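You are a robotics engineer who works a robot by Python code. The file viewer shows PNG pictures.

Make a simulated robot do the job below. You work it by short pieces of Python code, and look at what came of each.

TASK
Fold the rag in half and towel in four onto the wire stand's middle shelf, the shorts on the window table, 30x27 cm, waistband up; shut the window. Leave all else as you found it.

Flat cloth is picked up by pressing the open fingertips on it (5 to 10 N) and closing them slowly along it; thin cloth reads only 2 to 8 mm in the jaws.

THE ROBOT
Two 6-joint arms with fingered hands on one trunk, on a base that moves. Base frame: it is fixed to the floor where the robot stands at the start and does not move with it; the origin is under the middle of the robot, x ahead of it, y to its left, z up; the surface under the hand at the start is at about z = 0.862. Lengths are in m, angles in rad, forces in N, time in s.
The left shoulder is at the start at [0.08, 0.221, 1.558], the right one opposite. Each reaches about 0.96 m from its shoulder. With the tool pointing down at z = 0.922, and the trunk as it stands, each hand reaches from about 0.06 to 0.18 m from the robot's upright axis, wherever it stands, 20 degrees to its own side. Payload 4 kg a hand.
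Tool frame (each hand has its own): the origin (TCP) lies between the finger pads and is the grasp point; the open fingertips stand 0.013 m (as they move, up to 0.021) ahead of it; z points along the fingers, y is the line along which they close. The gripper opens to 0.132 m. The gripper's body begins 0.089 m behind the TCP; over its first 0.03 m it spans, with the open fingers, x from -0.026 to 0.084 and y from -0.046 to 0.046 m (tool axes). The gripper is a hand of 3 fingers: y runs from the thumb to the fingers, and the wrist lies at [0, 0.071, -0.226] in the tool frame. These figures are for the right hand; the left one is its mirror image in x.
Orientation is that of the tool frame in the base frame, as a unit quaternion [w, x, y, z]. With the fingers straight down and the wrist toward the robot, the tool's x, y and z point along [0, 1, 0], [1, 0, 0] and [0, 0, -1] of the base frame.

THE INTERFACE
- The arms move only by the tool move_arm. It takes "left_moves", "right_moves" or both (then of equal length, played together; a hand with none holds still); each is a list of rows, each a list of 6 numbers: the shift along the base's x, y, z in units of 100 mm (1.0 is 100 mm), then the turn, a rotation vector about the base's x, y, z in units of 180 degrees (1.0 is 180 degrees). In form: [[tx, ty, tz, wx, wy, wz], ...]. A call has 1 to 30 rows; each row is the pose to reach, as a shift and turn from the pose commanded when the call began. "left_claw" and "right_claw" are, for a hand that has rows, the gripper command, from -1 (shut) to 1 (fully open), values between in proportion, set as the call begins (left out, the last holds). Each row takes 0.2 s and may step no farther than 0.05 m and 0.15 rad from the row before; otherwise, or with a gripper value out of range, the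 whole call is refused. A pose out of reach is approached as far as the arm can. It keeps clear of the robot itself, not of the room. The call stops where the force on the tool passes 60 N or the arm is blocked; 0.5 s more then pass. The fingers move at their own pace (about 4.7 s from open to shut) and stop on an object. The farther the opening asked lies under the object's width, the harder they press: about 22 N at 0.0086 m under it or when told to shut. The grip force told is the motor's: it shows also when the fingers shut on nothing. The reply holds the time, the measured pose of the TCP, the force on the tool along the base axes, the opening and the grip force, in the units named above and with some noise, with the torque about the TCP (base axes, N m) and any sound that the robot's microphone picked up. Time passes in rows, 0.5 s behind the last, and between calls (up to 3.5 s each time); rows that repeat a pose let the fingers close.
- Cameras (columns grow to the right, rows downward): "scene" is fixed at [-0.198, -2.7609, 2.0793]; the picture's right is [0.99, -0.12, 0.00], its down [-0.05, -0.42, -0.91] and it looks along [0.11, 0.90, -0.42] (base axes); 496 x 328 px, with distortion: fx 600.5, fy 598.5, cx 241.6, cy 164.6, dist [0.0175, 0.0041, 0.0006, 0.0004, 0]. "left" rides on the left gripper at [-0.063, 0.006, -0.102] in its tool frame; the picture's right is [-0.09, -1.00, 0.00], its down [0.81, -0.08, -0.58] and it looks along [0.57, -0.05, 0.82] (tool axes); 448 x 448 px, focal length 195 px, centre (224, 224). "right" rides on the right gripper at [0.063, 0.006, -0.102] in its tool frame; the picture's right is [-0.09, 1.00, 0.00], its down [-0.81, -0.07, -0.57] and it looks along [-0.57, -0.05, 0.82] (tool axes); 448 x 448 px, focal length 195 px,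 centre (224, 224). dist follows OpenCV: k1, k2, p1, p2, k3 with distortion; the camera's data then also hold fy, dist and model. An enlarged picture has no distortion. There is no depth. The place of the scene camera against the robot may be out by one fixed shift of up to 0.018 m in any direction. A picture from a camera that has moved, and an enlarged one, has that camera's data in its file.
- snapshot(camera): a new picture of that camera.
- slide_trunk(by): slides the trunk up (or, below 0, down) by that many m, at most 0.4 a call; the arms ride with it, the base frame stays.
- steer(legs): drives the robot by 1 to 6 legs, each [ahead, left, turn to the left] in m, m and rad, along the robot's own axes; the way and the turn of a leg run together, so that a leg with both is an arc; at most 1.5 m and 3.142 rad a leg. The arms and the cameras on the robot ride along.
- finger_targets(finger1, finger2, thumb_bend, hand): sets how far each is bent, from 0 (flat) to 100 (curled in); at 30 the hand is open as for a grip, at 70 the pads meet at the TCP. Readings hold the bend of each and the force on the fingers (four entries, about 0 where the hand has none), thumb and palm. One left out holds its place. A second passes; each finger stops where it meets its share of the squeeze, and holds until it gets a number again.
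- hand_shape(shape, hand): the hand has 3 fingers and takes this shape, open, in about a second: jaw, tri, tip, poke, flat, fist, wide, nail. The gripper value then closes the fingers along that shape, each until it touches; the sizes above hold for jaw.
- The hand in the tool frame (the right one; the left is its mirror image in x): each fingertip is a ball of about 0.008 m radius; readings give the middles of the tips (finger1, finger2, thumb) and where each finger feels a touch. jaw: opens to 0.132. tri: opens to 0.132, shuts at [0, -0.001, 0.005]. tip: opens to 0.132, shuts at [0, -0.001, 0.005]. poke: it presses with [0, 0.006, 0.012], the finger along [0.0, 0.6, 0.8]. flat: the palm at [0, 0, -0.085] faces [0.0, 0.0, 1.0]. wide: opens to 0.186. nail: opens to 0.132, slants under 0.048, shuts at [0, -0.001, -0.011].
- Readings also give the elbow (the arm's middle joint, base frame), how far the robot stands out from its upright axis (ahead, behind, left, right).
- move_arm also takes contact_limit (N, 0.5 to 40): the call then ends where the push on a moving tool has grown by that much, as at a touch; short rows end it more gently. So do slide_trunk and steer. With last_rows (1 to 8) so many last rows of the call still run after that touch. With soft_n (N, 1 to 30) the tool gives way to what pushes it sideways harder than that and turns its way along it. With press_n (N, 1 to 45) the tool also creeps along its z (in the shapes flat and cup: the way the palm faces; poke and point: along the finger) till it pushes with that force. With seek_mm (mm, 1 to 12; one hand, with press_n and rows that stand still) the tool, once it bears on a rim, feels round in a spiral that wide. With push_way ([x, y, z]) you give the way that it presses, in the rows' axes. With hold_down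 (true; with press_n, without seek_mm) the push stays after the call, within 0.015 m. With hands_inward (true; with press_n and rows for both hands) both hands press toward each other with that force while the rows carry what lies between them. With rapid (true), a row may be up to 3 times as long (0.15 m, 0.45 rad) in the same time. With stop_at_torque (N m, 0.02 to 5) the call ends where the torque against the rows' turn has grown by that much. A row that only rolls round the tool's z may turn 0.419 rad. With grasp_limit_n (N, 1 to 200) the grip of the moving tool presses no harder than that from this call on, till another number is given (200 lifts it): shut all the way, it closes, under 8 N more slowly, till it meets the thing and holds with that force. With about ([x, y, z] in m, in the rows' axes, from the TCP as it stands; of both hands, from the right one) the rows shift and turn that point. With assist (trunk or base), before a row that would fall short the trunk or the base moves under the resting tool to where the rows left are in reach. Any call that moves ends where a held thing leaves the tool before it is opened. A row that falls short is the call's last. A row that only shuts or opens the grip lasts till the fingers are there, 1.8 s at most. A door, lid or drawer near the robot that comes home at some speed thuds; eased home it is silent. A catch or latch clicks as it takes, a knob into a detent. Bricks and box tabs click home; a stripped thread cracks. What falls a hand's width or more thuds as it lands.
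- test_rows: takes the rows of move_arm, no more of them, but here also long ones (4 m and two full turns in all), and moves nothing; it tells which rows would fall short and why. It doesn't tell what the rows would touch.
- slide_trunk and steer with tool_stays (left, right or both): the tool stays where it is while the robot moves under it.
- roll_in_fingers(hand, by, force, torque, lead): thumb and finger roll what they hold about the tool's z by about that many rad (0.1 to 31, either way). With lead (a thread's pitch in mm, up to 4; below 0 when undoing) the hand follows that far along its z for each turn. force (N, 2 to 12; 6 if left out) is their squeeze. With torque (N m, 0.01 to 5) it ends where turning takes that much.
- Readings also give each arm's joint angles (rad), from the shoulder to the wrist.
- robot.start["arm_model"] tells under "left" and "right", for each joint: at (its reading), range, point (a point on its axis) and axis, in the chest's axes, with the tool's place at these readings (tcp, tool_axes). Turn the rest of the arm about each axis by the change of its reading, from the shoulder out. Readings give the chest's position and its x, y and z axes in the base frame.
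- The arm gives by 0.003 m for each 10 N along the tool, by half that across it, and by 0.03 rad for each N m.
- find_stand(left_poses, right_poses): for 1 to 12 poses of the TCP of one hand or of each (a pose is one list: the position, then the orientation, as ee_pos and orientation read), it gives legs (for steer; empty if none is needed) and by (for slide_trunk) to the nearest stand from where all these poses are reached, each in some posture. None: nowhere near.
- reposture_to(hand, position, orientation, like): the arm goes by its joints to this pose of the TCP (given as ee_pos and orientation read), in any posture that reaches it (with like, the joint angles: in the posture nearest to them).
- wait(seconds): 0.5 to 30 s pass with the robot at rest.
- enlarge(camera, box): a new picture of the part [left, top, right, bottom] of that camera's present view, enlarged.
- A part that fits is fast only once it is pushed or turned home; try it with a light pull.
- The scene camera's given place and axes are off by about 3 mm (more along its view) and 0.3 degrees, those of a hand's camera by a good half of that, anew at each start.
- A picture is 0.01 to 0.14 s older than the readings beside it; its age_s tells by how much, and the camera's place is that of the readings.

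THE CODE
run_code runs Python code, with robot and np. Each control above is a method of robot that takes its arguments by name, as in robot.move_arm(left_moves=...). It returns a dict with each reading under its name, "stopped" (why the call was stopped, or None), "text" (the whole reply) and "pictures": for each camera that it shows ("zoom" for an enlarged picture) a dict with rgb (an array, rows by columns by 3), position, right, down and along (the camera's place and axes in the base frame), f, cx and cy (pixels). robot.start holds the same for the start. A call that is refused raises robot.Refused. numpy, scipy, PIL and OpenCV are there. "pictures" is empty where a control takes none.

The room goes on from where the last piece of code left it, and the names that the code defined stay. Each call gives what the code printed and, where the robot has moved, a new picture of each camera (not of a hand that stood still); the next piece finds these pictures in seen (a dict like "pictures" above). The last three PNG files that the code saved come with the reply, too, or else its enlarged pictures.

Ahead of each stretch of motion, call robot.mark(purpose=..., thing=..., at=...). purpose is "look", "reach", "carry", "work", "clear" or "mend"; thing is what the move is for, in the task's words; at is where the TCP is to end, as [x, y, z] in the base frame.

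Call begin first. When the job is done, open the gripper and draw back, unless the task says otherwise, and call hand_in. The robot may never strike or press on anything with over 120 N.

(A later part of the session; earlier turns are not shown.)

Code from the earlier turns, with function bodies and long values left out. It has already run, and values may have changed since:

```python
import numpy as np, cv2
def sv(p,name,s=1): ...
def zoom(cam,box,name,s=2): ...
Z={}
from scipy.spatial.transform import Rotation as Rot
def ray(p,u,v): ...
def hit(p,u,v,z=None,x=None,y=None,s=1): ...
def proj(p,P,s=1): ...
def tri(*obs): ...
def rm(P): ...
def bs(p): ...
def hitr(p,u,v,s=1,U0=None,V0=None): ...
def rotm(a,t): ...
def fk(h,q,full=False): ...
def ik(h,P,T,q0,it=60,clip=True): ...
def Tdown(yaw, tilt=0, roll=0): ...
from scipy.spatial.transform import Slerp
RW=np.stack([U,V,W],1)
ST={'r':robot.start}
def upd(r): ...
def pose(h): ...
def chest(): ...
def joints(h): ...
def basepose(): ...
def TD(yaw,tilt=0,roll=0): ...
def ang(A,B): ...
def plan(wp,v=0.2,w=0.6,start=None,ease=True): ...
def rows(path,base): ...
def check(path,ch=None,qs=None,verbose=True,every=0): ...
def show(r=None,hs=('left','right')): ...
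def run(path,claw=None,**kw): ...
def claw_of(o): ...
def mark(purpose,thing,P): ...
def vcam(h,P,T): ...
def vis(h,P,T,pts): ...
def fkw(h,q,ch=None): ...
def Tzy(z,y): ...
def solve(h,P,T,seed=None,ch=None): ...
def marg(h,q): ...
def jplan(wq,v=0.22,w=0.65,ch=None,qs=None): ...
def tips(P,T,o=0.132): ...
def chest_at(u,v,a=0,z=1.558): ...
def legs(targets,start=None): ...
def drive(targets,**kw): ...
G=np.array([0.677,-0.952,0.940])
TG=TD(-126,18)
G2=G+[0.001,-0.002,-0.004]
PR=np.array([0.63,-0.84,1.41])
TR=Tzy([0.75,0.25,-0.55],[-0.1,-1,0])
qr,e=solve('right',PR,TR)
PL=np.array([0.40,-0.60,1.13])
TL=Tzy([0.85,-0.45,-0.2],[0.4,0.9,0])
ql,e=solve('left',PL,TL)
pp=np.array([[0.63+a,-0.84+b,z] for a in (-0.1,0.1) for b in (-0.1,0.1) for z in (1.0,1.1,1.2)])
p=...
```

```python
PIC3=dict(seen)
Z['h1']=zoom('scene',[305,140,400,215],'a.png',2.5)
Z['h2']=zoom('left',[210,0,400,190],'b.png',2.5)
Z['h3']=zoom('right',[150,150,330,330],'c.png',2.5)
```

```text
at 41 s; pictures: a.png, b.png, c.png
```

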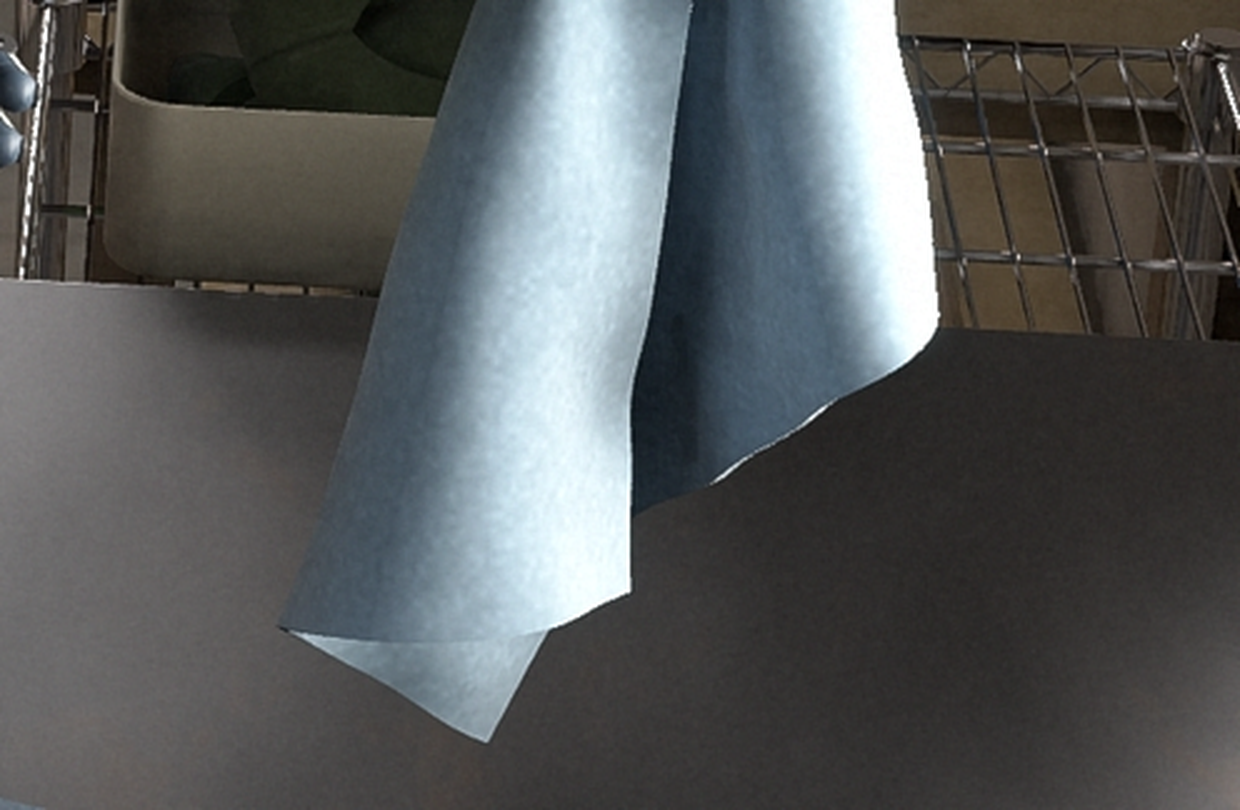

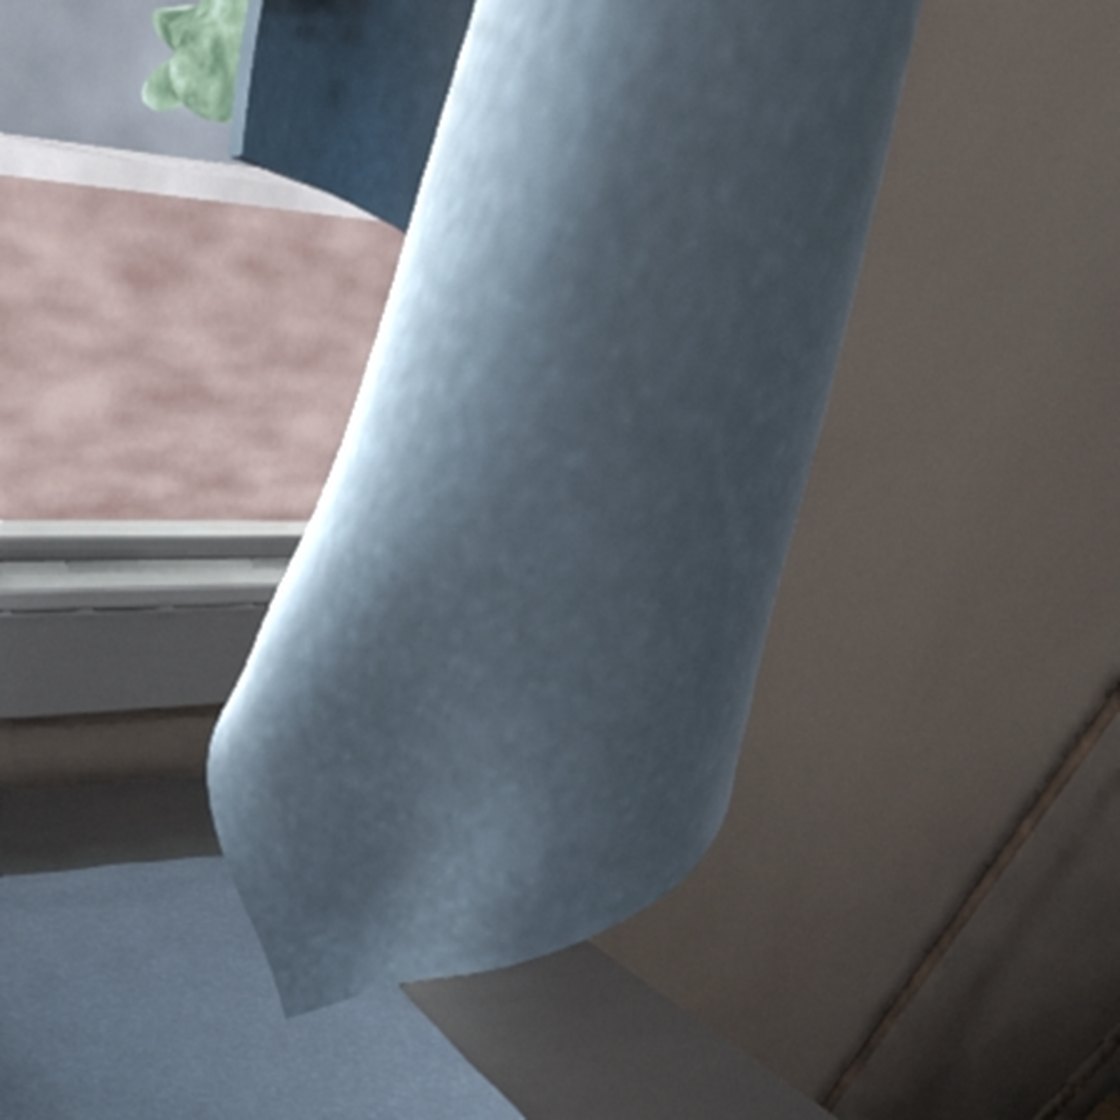

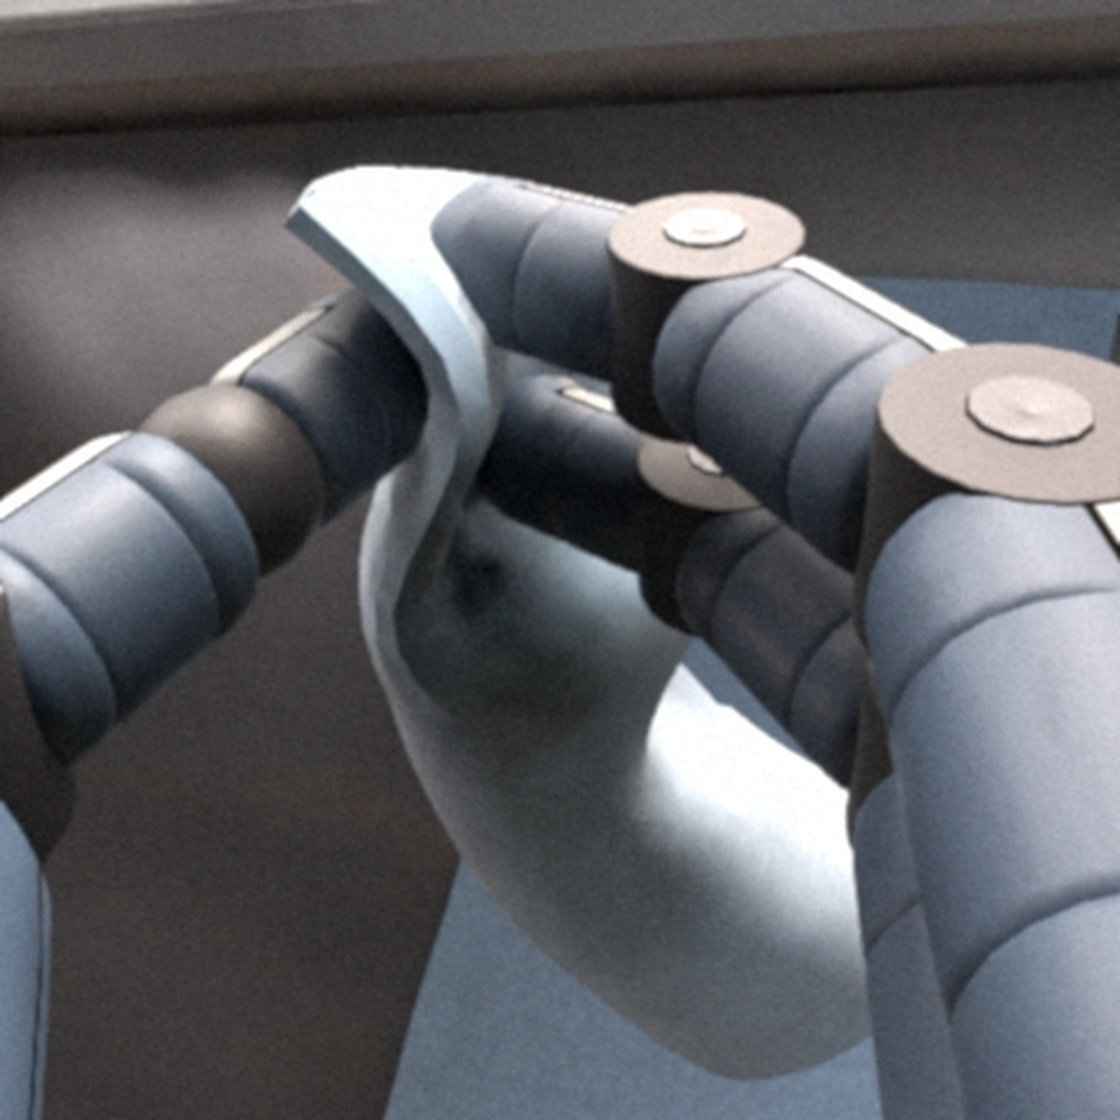

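```python
s=2.5
D,e=tri((Z['h1'],488,742,s),(Z['h2'],288,1017,s));D=rm(D);print('D',D,e,np.linalg.norm(D-PR))
def along(p,u,v,s,ts):
    o,d=ray(p,(u+.5)/s-.5,(v+.5)/s-.5);return np.array([rm(o+t*d) for t in ts])
for P in along(Z['h2'],234,157,s,np.arange(0.3,0.56,0.02)): print('B',P,round(np.linalg.norm(P-PR),3),proj(Z['h1'],bs(P),s))
for P in along(Z['h1'],631,590,s,np.arange(2.0,2.24,0.02)): print('A',P,round(np.linalg.norm(P-PR),3),proj(Z['h2'],bs(P),s),proj(Z['h3'],bs(P),s))
for P in along(Z['h1'],280,627,s,np.arange(2.0,2.24,0.03)): print('E',P,round(np.linalg.norm(P-PR),3),proj(Z['h2'],bs(P),s),proj(Z['h3'],bs(P),s))
sv(robot.snapshot(camera='left')['pictures']['left'],'a.png',2)
Z['h4']=zoom('scene',[335,92,395,150],'b.png',2.5)
```

```text
D [ 0.591 -0.788  1.007] [0.0007, 0.0007] 0.4082772001828679
B [ 0.58  -0.712  1.208] 0.245 [[488.808 106.891]]
B [ 0.597 -0.722  1.207] 0.237 [[541.08  122.984]]
B [ 0.614 -0.733  1.207] 0.23 [[593.895 139.245]]
B [ 0.631 -0.743  1.206] 0.225 [[647.26  155.674]]
B [ 0.648 -0.754  1.206] 0.222 [[701.186 172.277]]
B [ 0.665 -0.764  1.206] 0.221 [[755.681 189.054]]
B [ 0.682 -0.775  1.205] 0.221 [[810.753 206.009]]
B [ 0.699 -0.785  1.205] 0.223 [[866.413 223.145]]
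B [ 0.716 -0.796  1.205] 0.227 [[922.668 240.465]]
B [ 0.733 -0.807  1.204] 0.233 [[979.53  257.971]]
B [ 0.75  -0.817  1.204] 0.24 [[1037.008  275.667]]
B [ 0.767 -0.828  1.203] 0.248 [[1095.112  293.556]]
B [ 0.784 -0.838  1.203] 0.258 [[1153.852  311.64 ]]
B [ 0.801 -0.849  1.203] 0.269 [[1213.239  329.924]]
A [ 0.619 -0.961  1.158] 0.28 [[802.776 461.11 ]] [[1174.53   783.417]]
A [ 0.621 -0.943  1.149] 0.281 [[745.571 494.41 ]] [[1090.816  772.48 ]]
A [ 0.622 -0.925  1.14 ] 0.284 [[688.679 527.528]] [[1014.06   762.453]]
A [ 0.624 -0.907  1.13 ] 0.288 [[632.098 560.465]] [[943.43  753.226]]
A [ 0.625 -0.89   1.121] 0.293 [[575.826 593.222]] [[878.22  744.706]]
A [ 0.627 -0.872  1.112] 0.3 [[519.86  625.801]] [[817.829 736.817]]
A [ 0.629 -0.854  1.103] 0.308 [[464.198 658.204]] [[761.742 729.49 ]]
A [ 0.63  -0.837  1.093] 0.317 [[408.837 690.431]] [[709.516 722.667]]
A [ 0.632 -0.819  1.084] 0.326 [[353.774 722.484]] [[660.764 716.298]]
A [ 0.633 -0.801  1.075] 0.337 [[299.008 754.364]] [[615.15  710.339]]
A [ 0.635 -0.784  1.066] 0.349 [[244.536 786.074]] [[572.383 704.752]]
A [ 0.636 -0.766  1.057] 0.361 [[190.355 817.614]] [[532.202 699.502]]
A [ 0.638 -0.748  1.047] 0.374 [[136.463 848.985]] [[494.381 694.561]]
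E [ 0.515 -0.964  1.14 ] 0.318 [[1080.185  638.757]] [[1191.575 1229.008]]
E [ 0.515 -0.937  1.126] 0.321 [[985.253 698.231]] [[1062.13  1189.086]]
E [ 0.516 -0.911  1.112] 0.327 [[890.803 757.404]] [[ 948.694 1154.102]]
E [ 0.517 -0.884  1.098] 0.335 [[796.83  816.278]] [[ 848.469 1123.192]]
E [ 0.518 -0.858  1.084] 0.345 [[703.33  874.855]] [[ 759.275 1095.684]]
E [ 0.518 -0.831  1.07 ] 0.358 [[610.302 933.137]] [[ 679.386 1071.046]]
E [ 0.519 -0.805  1.056] 0.373 [[517.739 991.127]] [[ 607.418 1048.85 ]]
E [ 0.52  -0.778  1.042] 0.389 [[ 425.64  1048.827]] [[ 542.248 1028.752]]
E [ 0.521 -0.752  1.028] 0.407 [[ 334.001 1106.238]] [[ 482.957 1010.466]]
at 42 s; pictures: a.png, b.png
```

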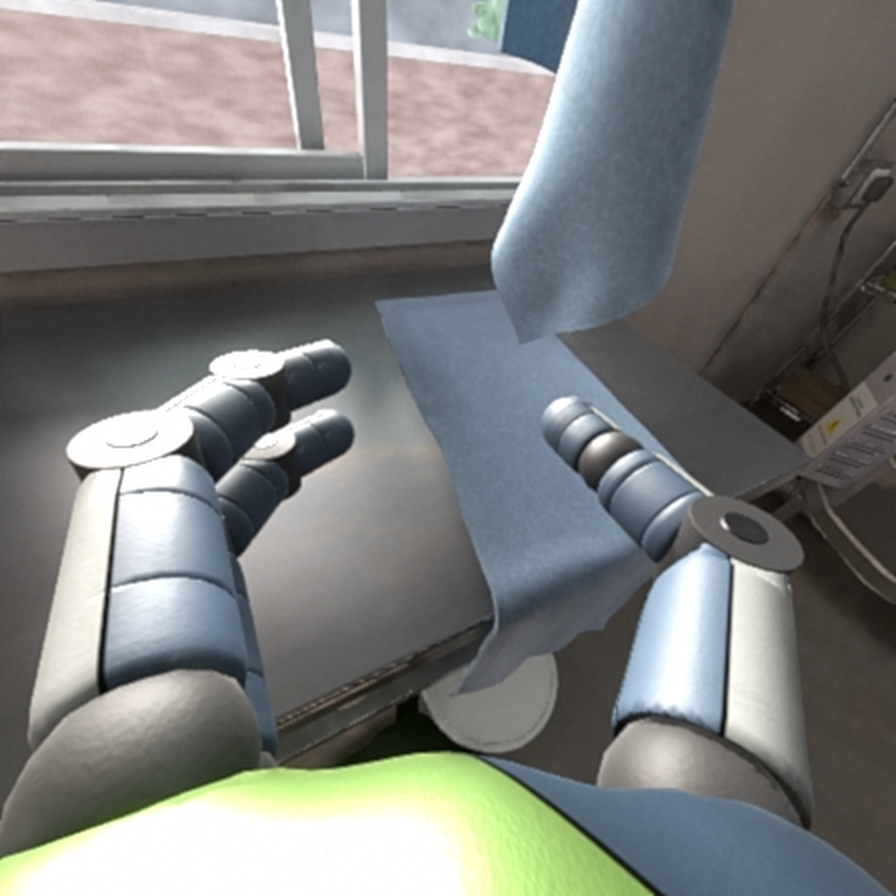

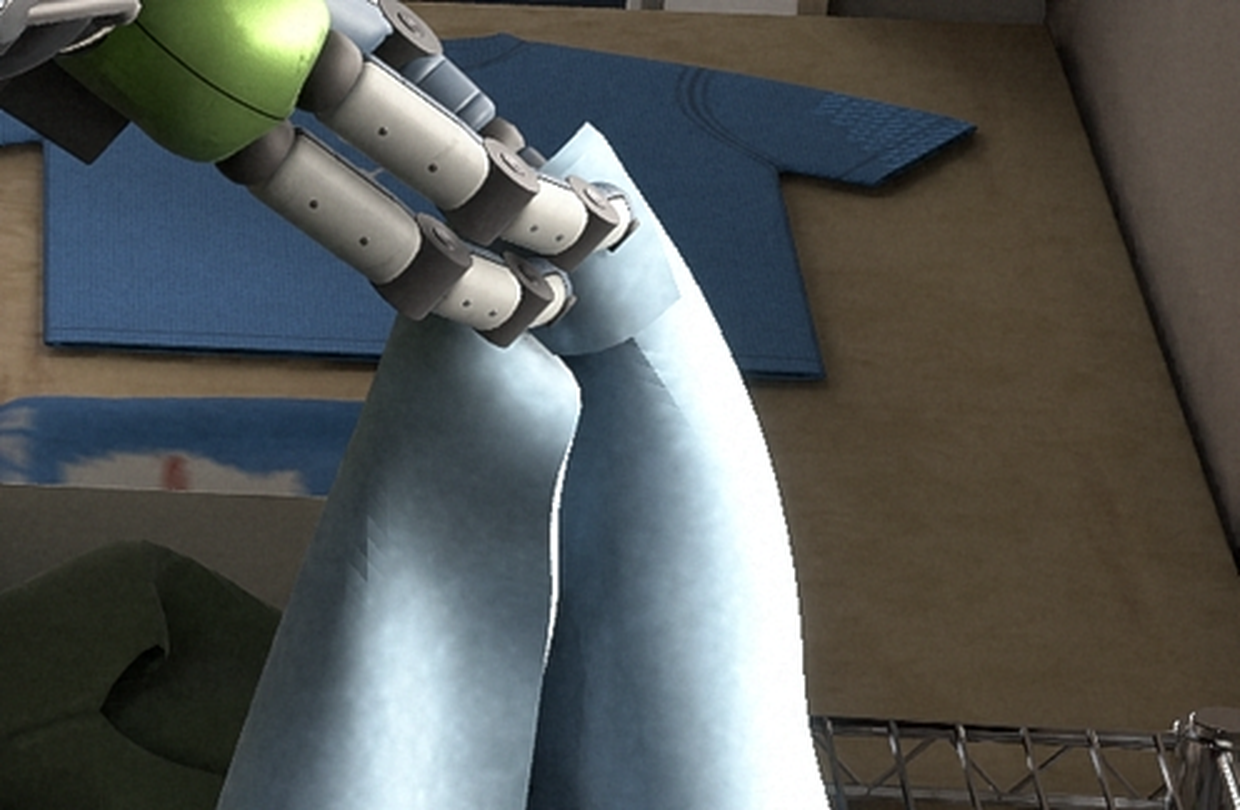

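```python
for uv in [(938,315),(930,345),(900,368),(830,405)]:
    print(uv)
    for P in along(Z['h1'],*uv,s,np.arange(2.02,2.2,0.02)): print('  ',P,round(np.linalg.norm(P-PR),3),proj(Z['h2'],bs(P),s))
for P in along(Z['h2'],234,157,s,np.arange(0.38,0.48,0.02)): print('B',P,proj(Z['h3'],bs(P),s))
```

```text
(938, 315)
   [ 0.708 -0.911  1.232] 0.207 [[594.914  74.112]]
   [ 0.71  -0.893  1.224] 0.21 [[533.097 106.233]]
   [ 0.713 -0.875  1.215] 0.214 [[471.56  138.209]]
   [ 0.715 -0.857  1.207] 0.221 [[410.301 170.041]]
   [ 0.718 -0.839  1.199] 0.229 [[349.32  201.728]]
   [ 0.72  -0.821  1.19 ] 0.238 [[288.613 233.273]]
   [ 0.722 -0.803  1.182] 0.249 [[228.178 264.676]]
   [ 0.725 -0.785  1.173] 0.261 [[168.015 295.938]]
   [ 0.727 -0.767  1.165] 0.273 [[108.121 327.06 ]]
   [ 0.73  -0.749  1.157] 0.287 [[ 48.494 358.043]]
(930, 345)
   [ 0.706 -0.915  1.224] 0.215 [[596.1   117.439]]
   [ 0.708 -0.897  1.215] 0.218 [[535.451 149.281]]
   [ 0.711 -0.879  1.207] 0.222 [[475.094 180.97 ]]
   [ 0.713 -0.861  1.198] 0.228 [[415.027 212.507]]
   [ 0.716 -0.843  1.19 ] 0.236 [[355.248 243.893]]
   [ 0.718 -0.825  1.181] 0.245 [[295.755 275.128]]
   [ 0.72  -0.807  1.173] 0.256 [[236.546 306.215]]
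   [ 0.723 -0.789  1.164] 0.267 [[177.619 337.153]]
   [ 0.725 -0.771  1.156] 0.28 [[118.971 367.945]]
   [ 0.728 -0.753  1.147] 0.293 [[ 60.601 398.591]]
(900, 368)
   [ 0.698 -0.917  1.217] 0.219 [[610.878 154.927]]
   [ 0.7   -0.899  1.208] 0.222 [[550.549 186.938]]
   [ 0.702 -0.881  1.199] 0.226 [[490.514 218.793]]
   [ 0.705 -0.864  1.191] 0.233 [[430.77  250.493]]
   [ 0.707 -0.846  1.182] 0.24 [[371.316 282.04 ]]
   [ 0.709 -0.828  1.174] 0.249 [[312.149 313.434]]
   [ 0.711 -0.81   1.165] 0.26 [[253.268 344.677]]
   [ 0.714 -0.792  1.157] 0.271 [[194.669 375.77 ]]
   [ 0.716 -0.774  1.148] 0.283 [[136.352 406.713]]
   [ 0.718 -0.756  1.14 ] 0.297 [[ 78.314 437.509]]
(830, 405)
   [ 0.677 -0.921  1.204] 0.226 [[648.165 220.144]]
   [ 0.68  -0.903  1.196] 0.229 [[587.851 252.782]]
   [ 0.682 -0.885  1.187] 0.233 [[527.827 285.263]]
   [ 0.684 -0.867  1.178] 0.239 [[468.09  317.588]]
   [ 0.686 -0.849  1.17 ] 0.247 [[408.639 349.759]]
   [ 0.688 -0.831  1.161] 0.256 [[349.472 381.777]]
   [ 0.69  -0.813  1.152] 0.266 [[290.586 413.642]]
   [ 0.692 -0.795  1.144] 0.277 [[231.979 445.356]]
   [ 0.694 -0.777  1.135] 0.289 [[173.65 476.92]]
   [ 0.696 -0.76   1.126] 0.302 [[115.597 508.335]]
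B [ 0.648 -0.754  1.206] [[374.728 585.98 ]]
B [ 0.665 -0.764  1.206] [[418.728 528.868]]
B [ 0.682 -0.775  1.205] [[462.206 472.433]]
B [ 0.699 -0.785  1.205] [[505.173 416.661]]
B [ 0.716 -0.796  1.205] [[547.638 361.542]]
at 42 s; pictures: none, as the robot has not moved
```

```python
TB=Tzy([0.22,-0.97,0.12],[-0.97,-0.22,0]);PB=np.array([0.704,-0.803,1.222])
pre=PB-TB[:,2]*0.085
for sd in ([0,.5,1,0,-.5,-1.5],[0,.5,1,1,-.5,-2.5],[0,.5,1,-1.5,.7,0],[0,.5,1,1.5,-.7,2.9]):
    q,e=solve('left',pre,TB,sd);print(q,e)
    q,e=solve('left',PB,TB,q);print('  ',q,e)
ch2=chest_at(-0.125,-0.46,0,1.4485)
for P,T in (([0.5,-0.35,1.25],TD(-160,0,0)),([0.5,-0.35,1.25],Tzy([0.3,-0.5,-0.8],[-1,-0.4,0])),([0.38,-0.35,1.08],TD(-160)),([0.53,-0.35,0.93],TD(-160))):
    for sd in ([0,.5,1,0,-1,-2.5],[0,.5,1,-2.5,1,0]):
        q,e=solve('left',P,T,sd,ch2);print(P,q,round(e,4))
```

```text
[ 0.074  0.653  1.058  1.546 -0.709 -2.954] 1.3844212031202383e-05
   [-0.061  0.723  0.963  1.56  -0.575 -2.992] 8.835783044217247e-06
[ 0.074  0.653  1.058  1.547 -0.709 -2.954] 4.213922237359343e-06
   [-0.061  0.723  0.963  1.56  -0.575 -2.992] 8.832577165296734e-06
[ 0.074  0.653  1.059 -1.595  0.709  0.188] 1.8882609774463012e-05
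   [-0.061  0.723  0.963 -1.582  0.575  0.15 ] 8.822517313936943e-06
[ 0.079  0.664  1.04   1.558 -0.715  3.002] 0.08356761067597696
   [-0.056  0.732  0.948  1.573 -0.58   3.002] 0.07313624424278968
[0.5, -0.35, 1.25] [-0.275  0.763  1.83  -0.418 -1.962 -2.806] 0.0
[0.5, -0.35, 1.25] [-0.264  0.747  1.956 -2.862  2.007  0.303] 0.2093
[0.5, -0.35, 1.25] [-0.064  0.522  2.132  0.064 -1.691 -2.388] 0.0
[0.5, -0.35, 1.25] [-0.058  0.521  2.145 -2.862  1.703  0.752] 0.0693
[0.38, -0.35, 1.08] [-0.36   0.21   2.149 -0.441 -1.772 -2.654] 0.0
[0.38, -0.35, 1.08] [-0.329  0.187  2.294 -2.862  1.872  0.416] 0.2232
[0.53, -0.35, 0.93] [-0.259  0.409  1.377 -0.403 -1.212 -2.503] 0.0001
[0.53, -0.35, 0.93] [-0.234  0.385  1.545 -2.862  1.335  0.558] 0.2234
at 42 s; pictures: none, as the robot has not moved
```

```python
def zdir(az,el): 
    az,el=np.radians([az,el]);return np.array([np.cos(az)*np.cos(el),np.sin(az)*np.cos(el),np.sin(el)])
for az in (-62,-72,-80):
  for el in (-15,0,10):
    for up in (0,0.2):
        z=zdir(az,el);T=Tzy(z,zdir(az-90,0)+[0,0,up])
        q,e=solve('left',PB-z*0.085,T,[0,.5,1,1,-.5,-2.5]);q2,e2=solve('left',PB,T,q)
        print(az,el,up,q[3:],q2[3:],round(e+e2,4))
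```

```text
-62 -15 0 [ 0.456 -0.841 -2.128] [ 0.347 -0.672 -2.062] 0.0002
-62 -15 0.2 [ 0.374 -0.973 -1.922] [ 0.267 -0.807 -1.85 ] 0.0003
-62 0 0 [ 0.809 -0.533 -2.306] [ 0.697 -0.389 -2.23 ] 0.0002
-62 0 0.2 [ 0.653 -0.664 -2.013] [ 0.524 -0.528 -1.915] 0.0002
-62 10 0 [ 1.315 -0.37  -2.706] [ 1.324 -0.239 -2.744] 0.0001
-62 10 0.2 [ 1.002 -0.467 -2.257] [ 0.882 -0.341 -2.161] 0.0001
-72 -15 0 [ 0.756 -0.886 -2.407] [ 0.688 -0.721 -2.389] 0.0002
-72 -15 0.2 [ 0.639 -0.994 -2.178] [ 0.558 -0.833 -2.138] 0.0002
-72 0 0 [ 1.164 -0.671 -2.64 ] [ 1.133 -0.525 -2.647] 0.0003
-72 0 0.2 [ 0.98  -0.764 -2.331] [ 0.909 -0.622 -2.292] 0.0003
-72 10 0 [ 1.576 -0.587 -2.947] [ 1.61  -0.455 -3.002] 0.0017
-72 10 0.2 [ 1.326 -0.642 -2.572] [ 1.288 -0.508 -2.555] 0.0
-80 -15 0 [ 0.961 -0.941 -2.623] [ 0.917 -0.789 -2.624] 0.0002
-80 -15 0.2 [ 0.826 -1.026 -2.384] [ 0.765 -0.876 -2.361] 0.0002
-80 0 0 [ 1.366 -0.798 -2.853] [ 1.355 -0.66  -2.871] 0.0003
-80 0 0.2 [ 1.181 -0.862 -2.554] [ 1.138 -0.725 -2.533] 0.0003
-80 10 0 [ 1.712 -0.763 -3.002] [ 1.735 -0.634 -3.002] 0.0611
-80 10 0.2 [ 1.5   -0.792 -2.77 ] [ 1.479 -0.66  -2.757] 0.0
at 42 s; pictures: none, as the robot has not moved
```

```python
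TB=Tzy(zdir(-74,0),zdir(-164,0)+[0,0,0.1]);pre=PB-TB[:,2]*0.085
q,e=solve('left',pre,TB,[0,.5,1,1,-.5,-2.5]);print(q,e,pre)
p=jplan({'left':[q]},w=0.72);check(p)
for P,T in p['left'][::2]: print(P,T[:,2],tips(P,T,0.06)[:,1].min().round(3))
print(robot.test_rows(left_moves=rows(p['left'],pose('left')))['text'][:300])
```

```text
[ 0.065  0.615  1.254  1.118 -0.741 -2.533] 7.262298250124776e-05 [ 0.681 -0.721  1.222]
left 24 rows worst 0.0002 margin 0.36 jump 0.14 q [ 0.066  0.616  1.254  1.118 -0.741 -2.532] elbow [ 0.213 -0.543  1.165] wrist [ 0.551 -0.524  1.229]
[ 0.41  -0.598  1.135] [ 0.88  -0.447 -0.163] -0.633
[ 0.447 -0.591  1.155] [ 0.905 -0.426  0.008] -0.626
[ 0.481 -0.588  1.178] [ 0.887 -0.423  0.183] -0.622
[ 0.509 -0.591  1.2  ] [ 0.831 -0.445  0.335] -0.622
[ 0.532 -0.598  1.218] [ 0.745 -0.492  0.452] -0.626
[ 0.552 -0.611  1.232] [ 0.642 -0.56   0.524] -0.634
[ 0.57  -0.627  1.241] [ 0.534 -0.644  0.548] -0.645
[ 0.588 -0.646  1.245] [ 0.433 -0.735  0.522] -0.658
[ 0.606 -0.667  1.244] [ 0.35  -0.823  0.448] -0.675
[ 0.627 -0.687  1.239] [ 0.293 -0.896  0.333] -0.699
[ 0.651 -0.705  1.232] [ 0.266 -0.945  0.188] -0.72
[ 0.674 -0.718  1.224] [ 0.271 -0.962  0.038] -0.734
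left hand would fall short: row 24 (row 24: joint 6 at its end (1 is at the shoulder); short by 0.002 m and 0.593 rad; another posture of the arm reaches the last pose; with assist the robot looks for a place from which the rows are in reach)
left fingertips at the last pose, as now bent (base frame
at 42 s; pictures: scene
```

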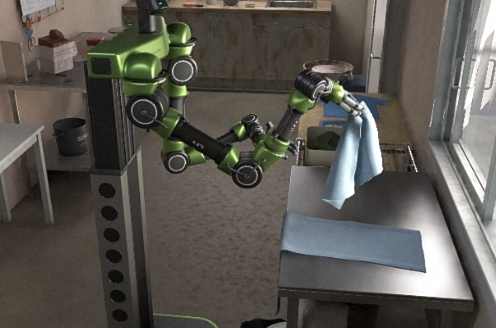

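```python
def rows(path,base):
    P0,T0=base;out=[];prev=np.zeros(3)
    for P,T in path:
        w=Rot.from_matrix(T@T0.T).as_rotvec();n=np.linalg.norm(w)
        if n>1e-6:
            w2=w/n*(n-2*np.pi)
            if np.linalg.norm(w2-prev)<np.linalg.norm(w-prev): w=w2
        prev=w;out.append([float(x) for x in np.r_[RW@(P-P0)*10,RW@w/np.pi]])
    return out
def test(p):
    if len(next(iter(p.values())))>30:
        n=len(next(iter(p.values())));ix=np.linspace(0,n-1,30).round().astype(int);p={h:[p[h][i] for i in ix] for h in p}
    t=robot.test_rows(**{h+'_moves':rows(p[h],pose(h)) for h in p})['text']
    t='\n'.join(l for l in t.split('\n') if 'fingertips at' not in l);print(t[:600]);return 'every row is in reach' in t
print(np.array(rows(p['left'],pose('left')))[-4:])
test(p)
```

```text
[[ 2.183 -1.612  1.016  0.356 -0.827 -0.068]
 [ 2.287 -1.718  0.973  0.385 -0.86  -0.085]
 [ 2.382 -1.803  0.937  0.41  -0.887 -0.101]
 [ 2.435 -1.845  0.918  0.424 -0.901 -0.111]]
every row is in reach
at 42 s; pictures: scene
```

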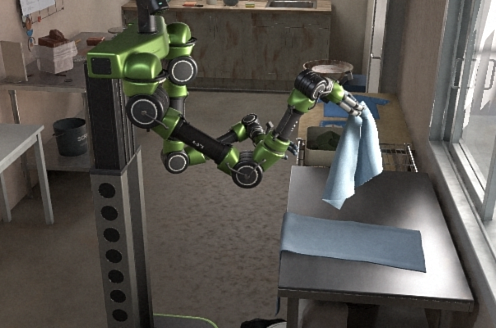

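```python
mark('reach','rag',PB)
r=run(p,claw={'left':claw_of(0.045)});show(hs=['left'])
Z['h5']=zoom('scene',[305,110,420,215],'a.png',2.5)
Z['h6']=zoom('left',[0,0,448,448],'b.png',2.5)
```

```text
t 47.3 stopped None base [-0.113 -0.78  -0.005] chest z 1.4485
left [ 0.681 -0.722  1.221] z [ 0.277 -0.961 -0.003] y [-0.957 -0.276  0.093] F [-0.952 -1.159  2.3  ] open 0.0441 grip 0.0 ff [0.1, 0.0, 0.0, 0.0, 0.0, 0.0] q [ 0.065  0.597  1.293  1.105 -0.745 -2.519]
at 47 s; pictures: scene, left, a.png, b.png
```

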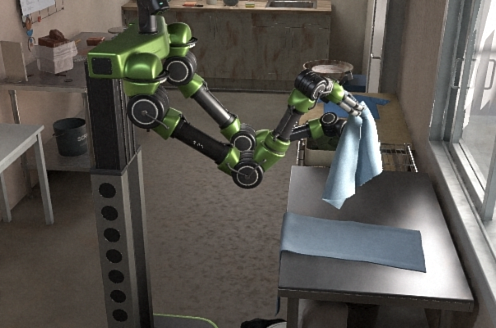

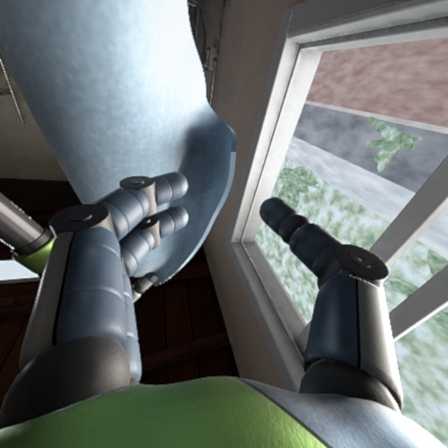

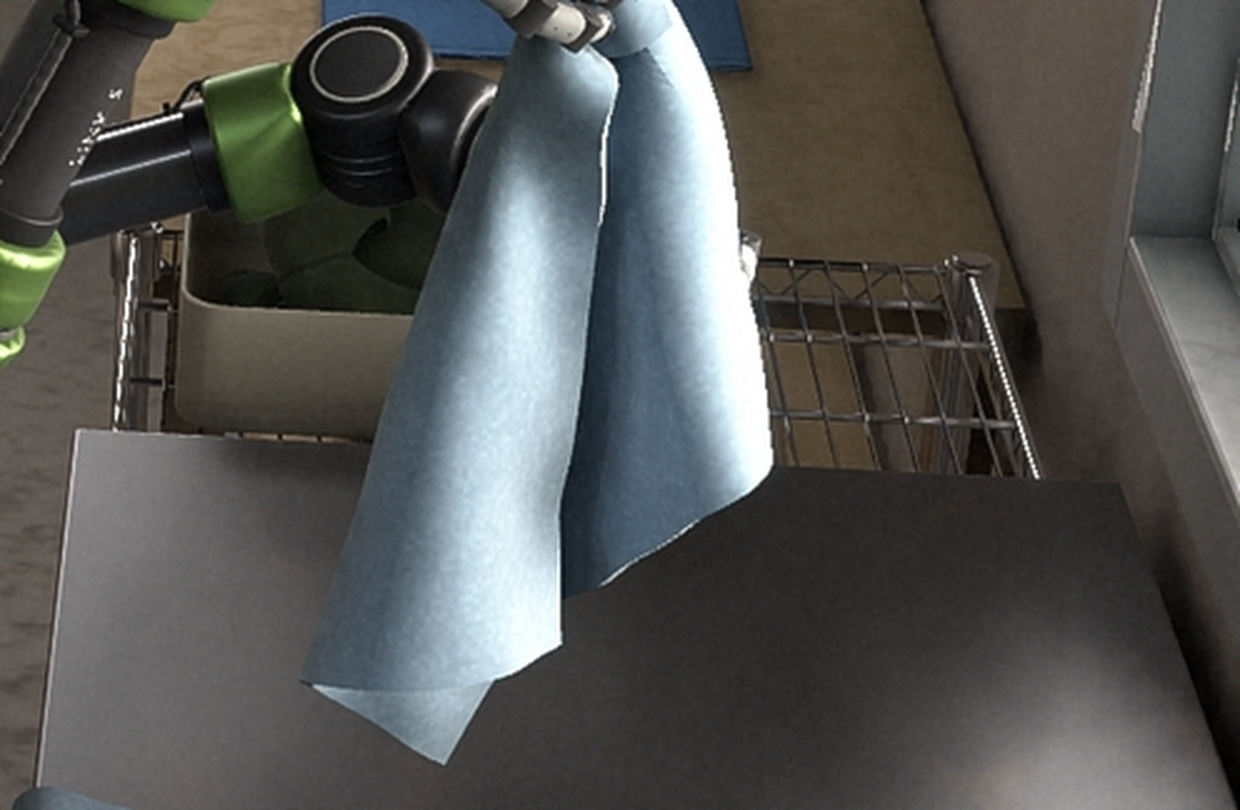

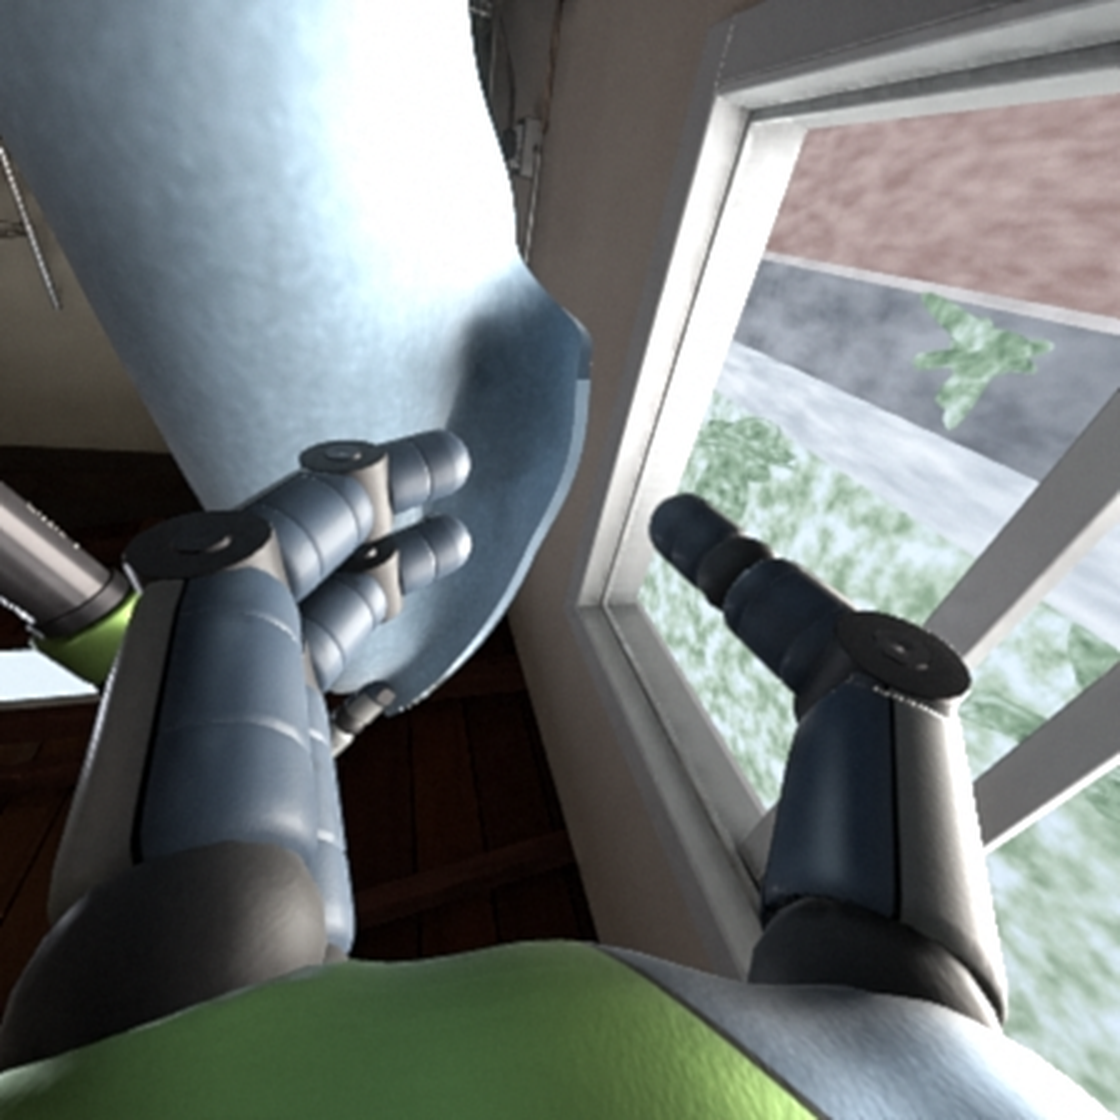

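```python
B,e=tri((Z['h6'],583,380,2.5),(Z['h2'],236,157,2.5));B=rm(B);print(B,e)
P,T=pose('left');print('in tool',T.T@(B-P))
# edge up from B: points of the second view met with the first view's edge line
for uv in [(580,440),(560,505),(520,580)]:
    best=min(((tri((Z['h6'],*uv,2.5),(Z['h2'],236+(256-236)*t,157*(1-t),2.5))) for t in np.linspace(0,2.5,60)),key=lambda a:a[1][0])
    print(rm(best[0]),best[1])
for uv in [(582,335),(550,295)]:
    cur=[(236,157),(270,168),(300,180),(330,193),(360,208),(385,220),(405,232)]
    best=min(((tri((Z['h6'],*uv,2.5),(Z['h2'],*c,2.5))) for c in cur),key=lambda a:a[1][0])
    print(rm(best[0]),best[1])
```

```text
[ 0.704 -0.79   1.204] [0.0008, 0.0008]
in tool [-0.016 -0.005  0.072]
[ 0.708 -0.791  1.226] [0.0, 0.0]
[ 0.705 -0.788  1.252] [0.0, 0.0]
[ 0.685 -0.771  1.27 ] [0.0056, 0.0056]
[ 0.721 -0.846  1.198] [0.0008, 0.0008]
[ 0.707 -0.856  1.191] [0.0036, 0.0036]
at 47 s; pictures: none, as the robot has not moved
```

```python
PB=np.array([0.709,-0.806,1.225])
p=plan({'left':[(PB,TB)]},v=0.08)
r=run(p);
r=run({'left':[(PB,TB)]*8},claw={'left':-1});show(hs=['left'])
Z['h6']=zoom('left',[120,100,330,310],'b.png',2)
```

```text
t 51.8 stopped None base [-0.113 -0.78  -0.005] chest z 1.4485
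left [ 0.708 -0.806  1.226] z [ 0.276 -0.961  0.007] y [-0.957 -0.274  0.093] F [-1.802 -1.471  4.1  ] open 0.0 grip 21.6 ff [0.1, 0.0, 0.1, 0.0, 0.0, 0.0] q [-0.075  0.686  1.143  1.063 -0.595 -2.503]
at 52 s; pictures: scene, left, b.png
```

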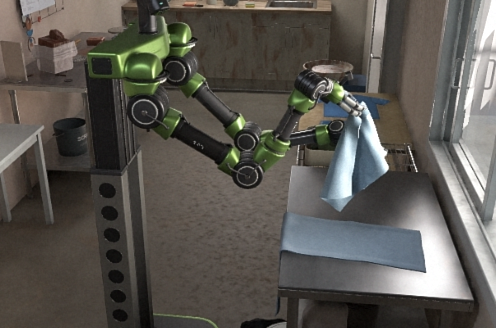

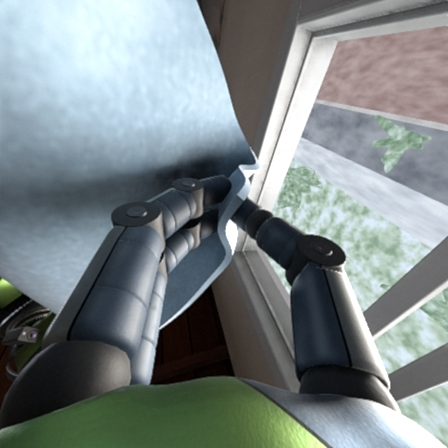

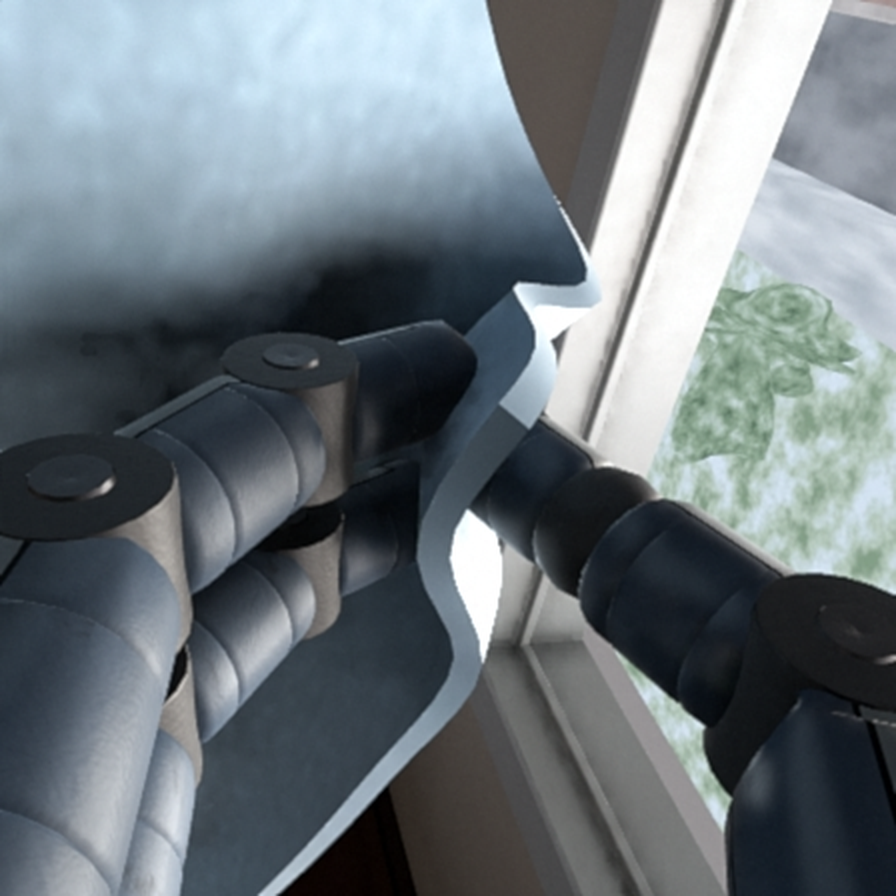

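```python
def bi(mid0,d0,mid1,d1,TL0,TL1,TR0,TR1,n=8):
    # two hands, the line between them turning and its length blended
    L=[];R=[];l0,l1=np.linalg.norm(d0),np.linalg.norm(d1)
    sl=Slerp([0,1],Rot.from_matrix([TL0,TL1]));sr=Slerp([0,1],Rot.from_matrix([TR0,TR1]))
    for t in np.linspace(0,1,n+1)[1:]:
        d=d0/l0*(1-t)+d1/l1*t;d=d/np.linalg.norm(d)*(l0*(1-t)+l1*t);m=mid0*(1-t)+mid1*t
        L.append((m+d/2,sl(t).as_matrix()));R.append((m-d/2,sr(t).as_matrix()))
    return {'left':L,'right':R}
Pl,Tl=pose('left');Pr,Tr=pose('right')
TL1=Tzy([0.12,-0.15,-0.98],[-0.94,-0.34,0]);TR1=Tzy([0.85,0.3,-0.4],[0.3,-0.95,0])
wp=bi((Pl+Pr)/2,Pl-Pr,np.array([0.57,-0.78,1.27]),np.array([0,0.203,0]),Tl,TL1,Tr,TR1)
p=plan(wp,v=0.12,w=0.55);check(p,every=4);
if test(p):
    mark('carry','rag',[0.56,-0.46,1.27])
    r=run(p);show()
    r=drive([(-0.135,-0.62,0),(-0.125,-0.46,0)]);show()
    Z['h5']=zoom('scene',[290,90,420,215],'a.png',2.5)
```

```text
left 0 err 0.000 [ 0.704 -0.801  1.225] q [-0.068  0.692  1.155  0.989 -0.629 -2.469] elb [ 0.236 -0.578  1.184] wr [ 0.574 -0.604  1.241]
   left 4 err 0.000 [ 0.668 -0.75   1.225] q [-0.033  0.677  1.459  0.492 -1.054 -2.291] elb [ 0.232 -0.569  1.18 ] wr [ 0.541 -0.581  1.331]
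   left 8 err 0.000 [ 0.621 -0.703  1.247] q [-0.067  0.743  1.659  0.158 -1.495 -2.397] elb [ 0.249 -0.579  1.198] wr [ 0.507 -0.598  1.425]
   left 12 err 0.000 [ 0.575 -0.68   1.268] q [-0.19   0.82   1.733 -0.217 -1.788 -2.637] elb [ 0.262 -0.617  1.22 ] wr [ 0.48  -0.66   1.484]
left 14 rows worst 0.0001 margin 0.20 jump 0.15 q [-0.208  0.826  1.734 -0.266 -1.809 -2.671] elbow [ 0.262 -0.622  1.222] wrist [ 0.477 -0.669  1.487]
   right 0 err 0.000 [ 0.627 -0.842  1.407] q [-0.068  0.864  1.804  0.91  -1.6    1.753] elb [ 0.274 -0.981  1.234] wr [ 0.463 -0.97   1.521]
   right 4 err 0.000 [ 0.603 -0.866  1.378] q [-0.016  0.741  1.925  0.968 -1.621  1.644] elb [ 0.246 -0.997  1.198] wr [ 0.436 -0.996  1.484]
   right 8 err 0.000 [ 0.587 -0.886  1.326] q [ 0.034  0.583  1.993  1.02  -1.597  1.459] elb [ 0.203 -1.01   1.156] wr [ 0.418 -1.018  1.425]
   right 12 err 0.000 [ 0.572 -0.883  1.275] q [ 0.035  0.435  2.028  1.032 -1.546  1.268] elb [ 0.157 -1.008  1.124] wr [ 0.401 -1.018  1.367]
right 14 rows worst 0.0002 margin 0.39 jump 0.05 q [ 0.032  0.419  2.032  1.031 -1.539  1.247] elbow [ 0.152 -1.007  1.121] wrist [ 0.399 -1.017  1.361]
every row is in reach
t 58.4 stopped None base [-0.113 -0.78  -0.005] chest z 1.4485
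left [ 0.569 -0.679  1.27 ] z [ 0.117 -0.145 -0.982] y [-0.934 -0.352 -0.059] F [-0.219 -4.995 -0.7  ] open 0.0 grip 21.6 ff [0.0, 0.1, 0.0, 0.1, 0.1, 0.0] q [-0.211  0.824  1.752 -0.274 -1.826 -2.676]
right [ 0.57  -0.881  1.27 ] z [ 0.861  0.311 -0.404] y [ 0.333 -0.943 -0.017] F [3.244 3.573 1.   ] open 0.0 grip 21.9 ff [0.0, 0.0, 0.0, 0.0, 0.0, 0.0] q [ 0.033  0.414  2.047  1.038 -1.545  1.251]
t 61.7 stopped None base [-0.123 -0.459  0.002] chest z 1.4486
left [ 0.557 -0.351  1.27 ] z [ 0.117 -0.145 -0.982] y [-0.932 -0.359 -0.058] F [-0.387 -4.728 -0.9  ] open 0.0 grip 21.6 ff [0.1, 0.1, 0.0, 0.0, 0.0, 0.0] q [-0.211  0.824  1.752 -0.274 -1.826 -2.677]
right [ 0.559 -0.554  1.27 ] z [ 0.858  0.316 -0.405] y [ 0.34  -0.94  -0.014] F [2.978 3.817 1.   ] open 0.0 grip 22.1 ff [0.1, 0.0, 0.0, 0.1, 0.0, 0.1] q [ 0.033  0.414  2.047  1.038 -1.545  1.251]
at 62 s; pictures: scene, right, left, a.png
```

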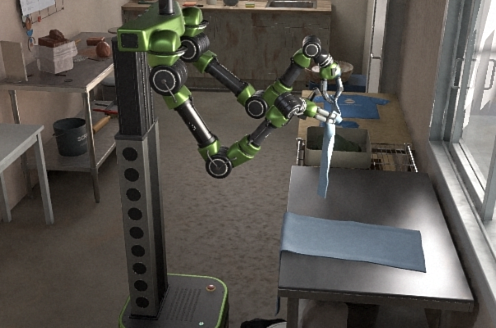

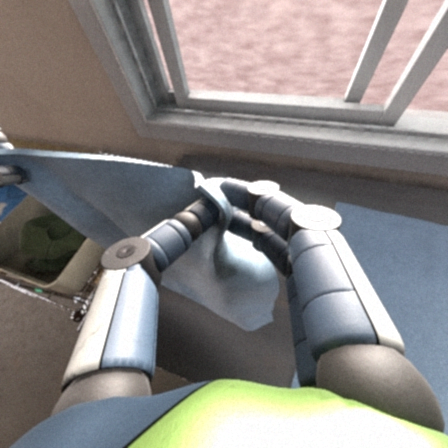

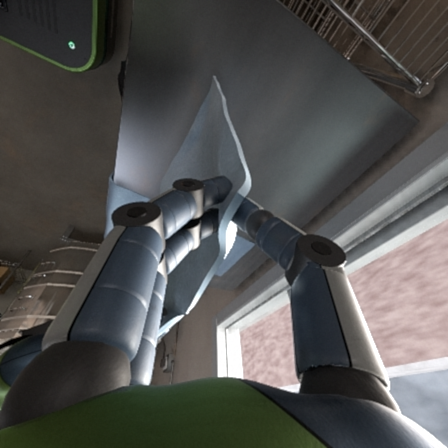

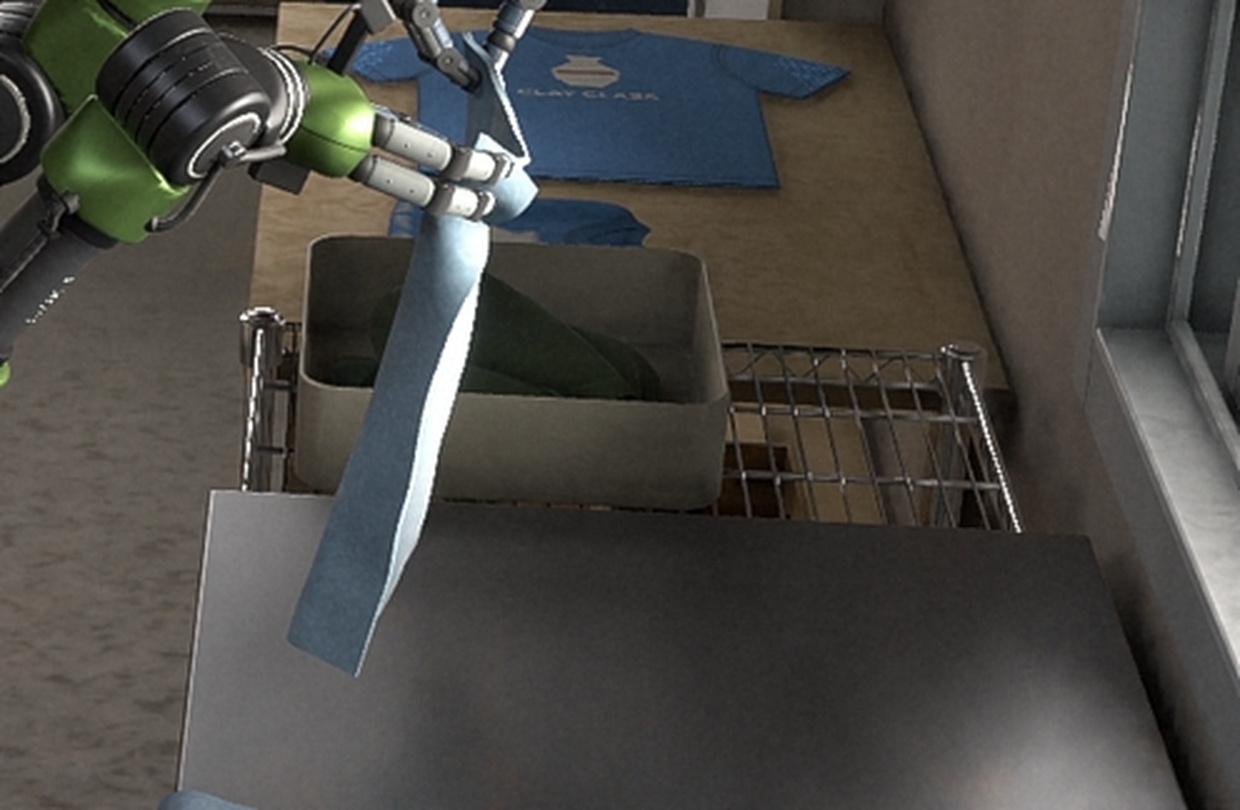

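```python
PIC4=dict(seen)
Z['k1']=zoom('right',[130,160,310,340],'a.png',2)
Z['k2']=zoom('left',[120,50,320,250],'b.png',2)
Z['k3']=zoom('left',[240,0,448,150],'c.png',2)
```

```text
at 68 s; pictures: a.png, b.png, c.png
```

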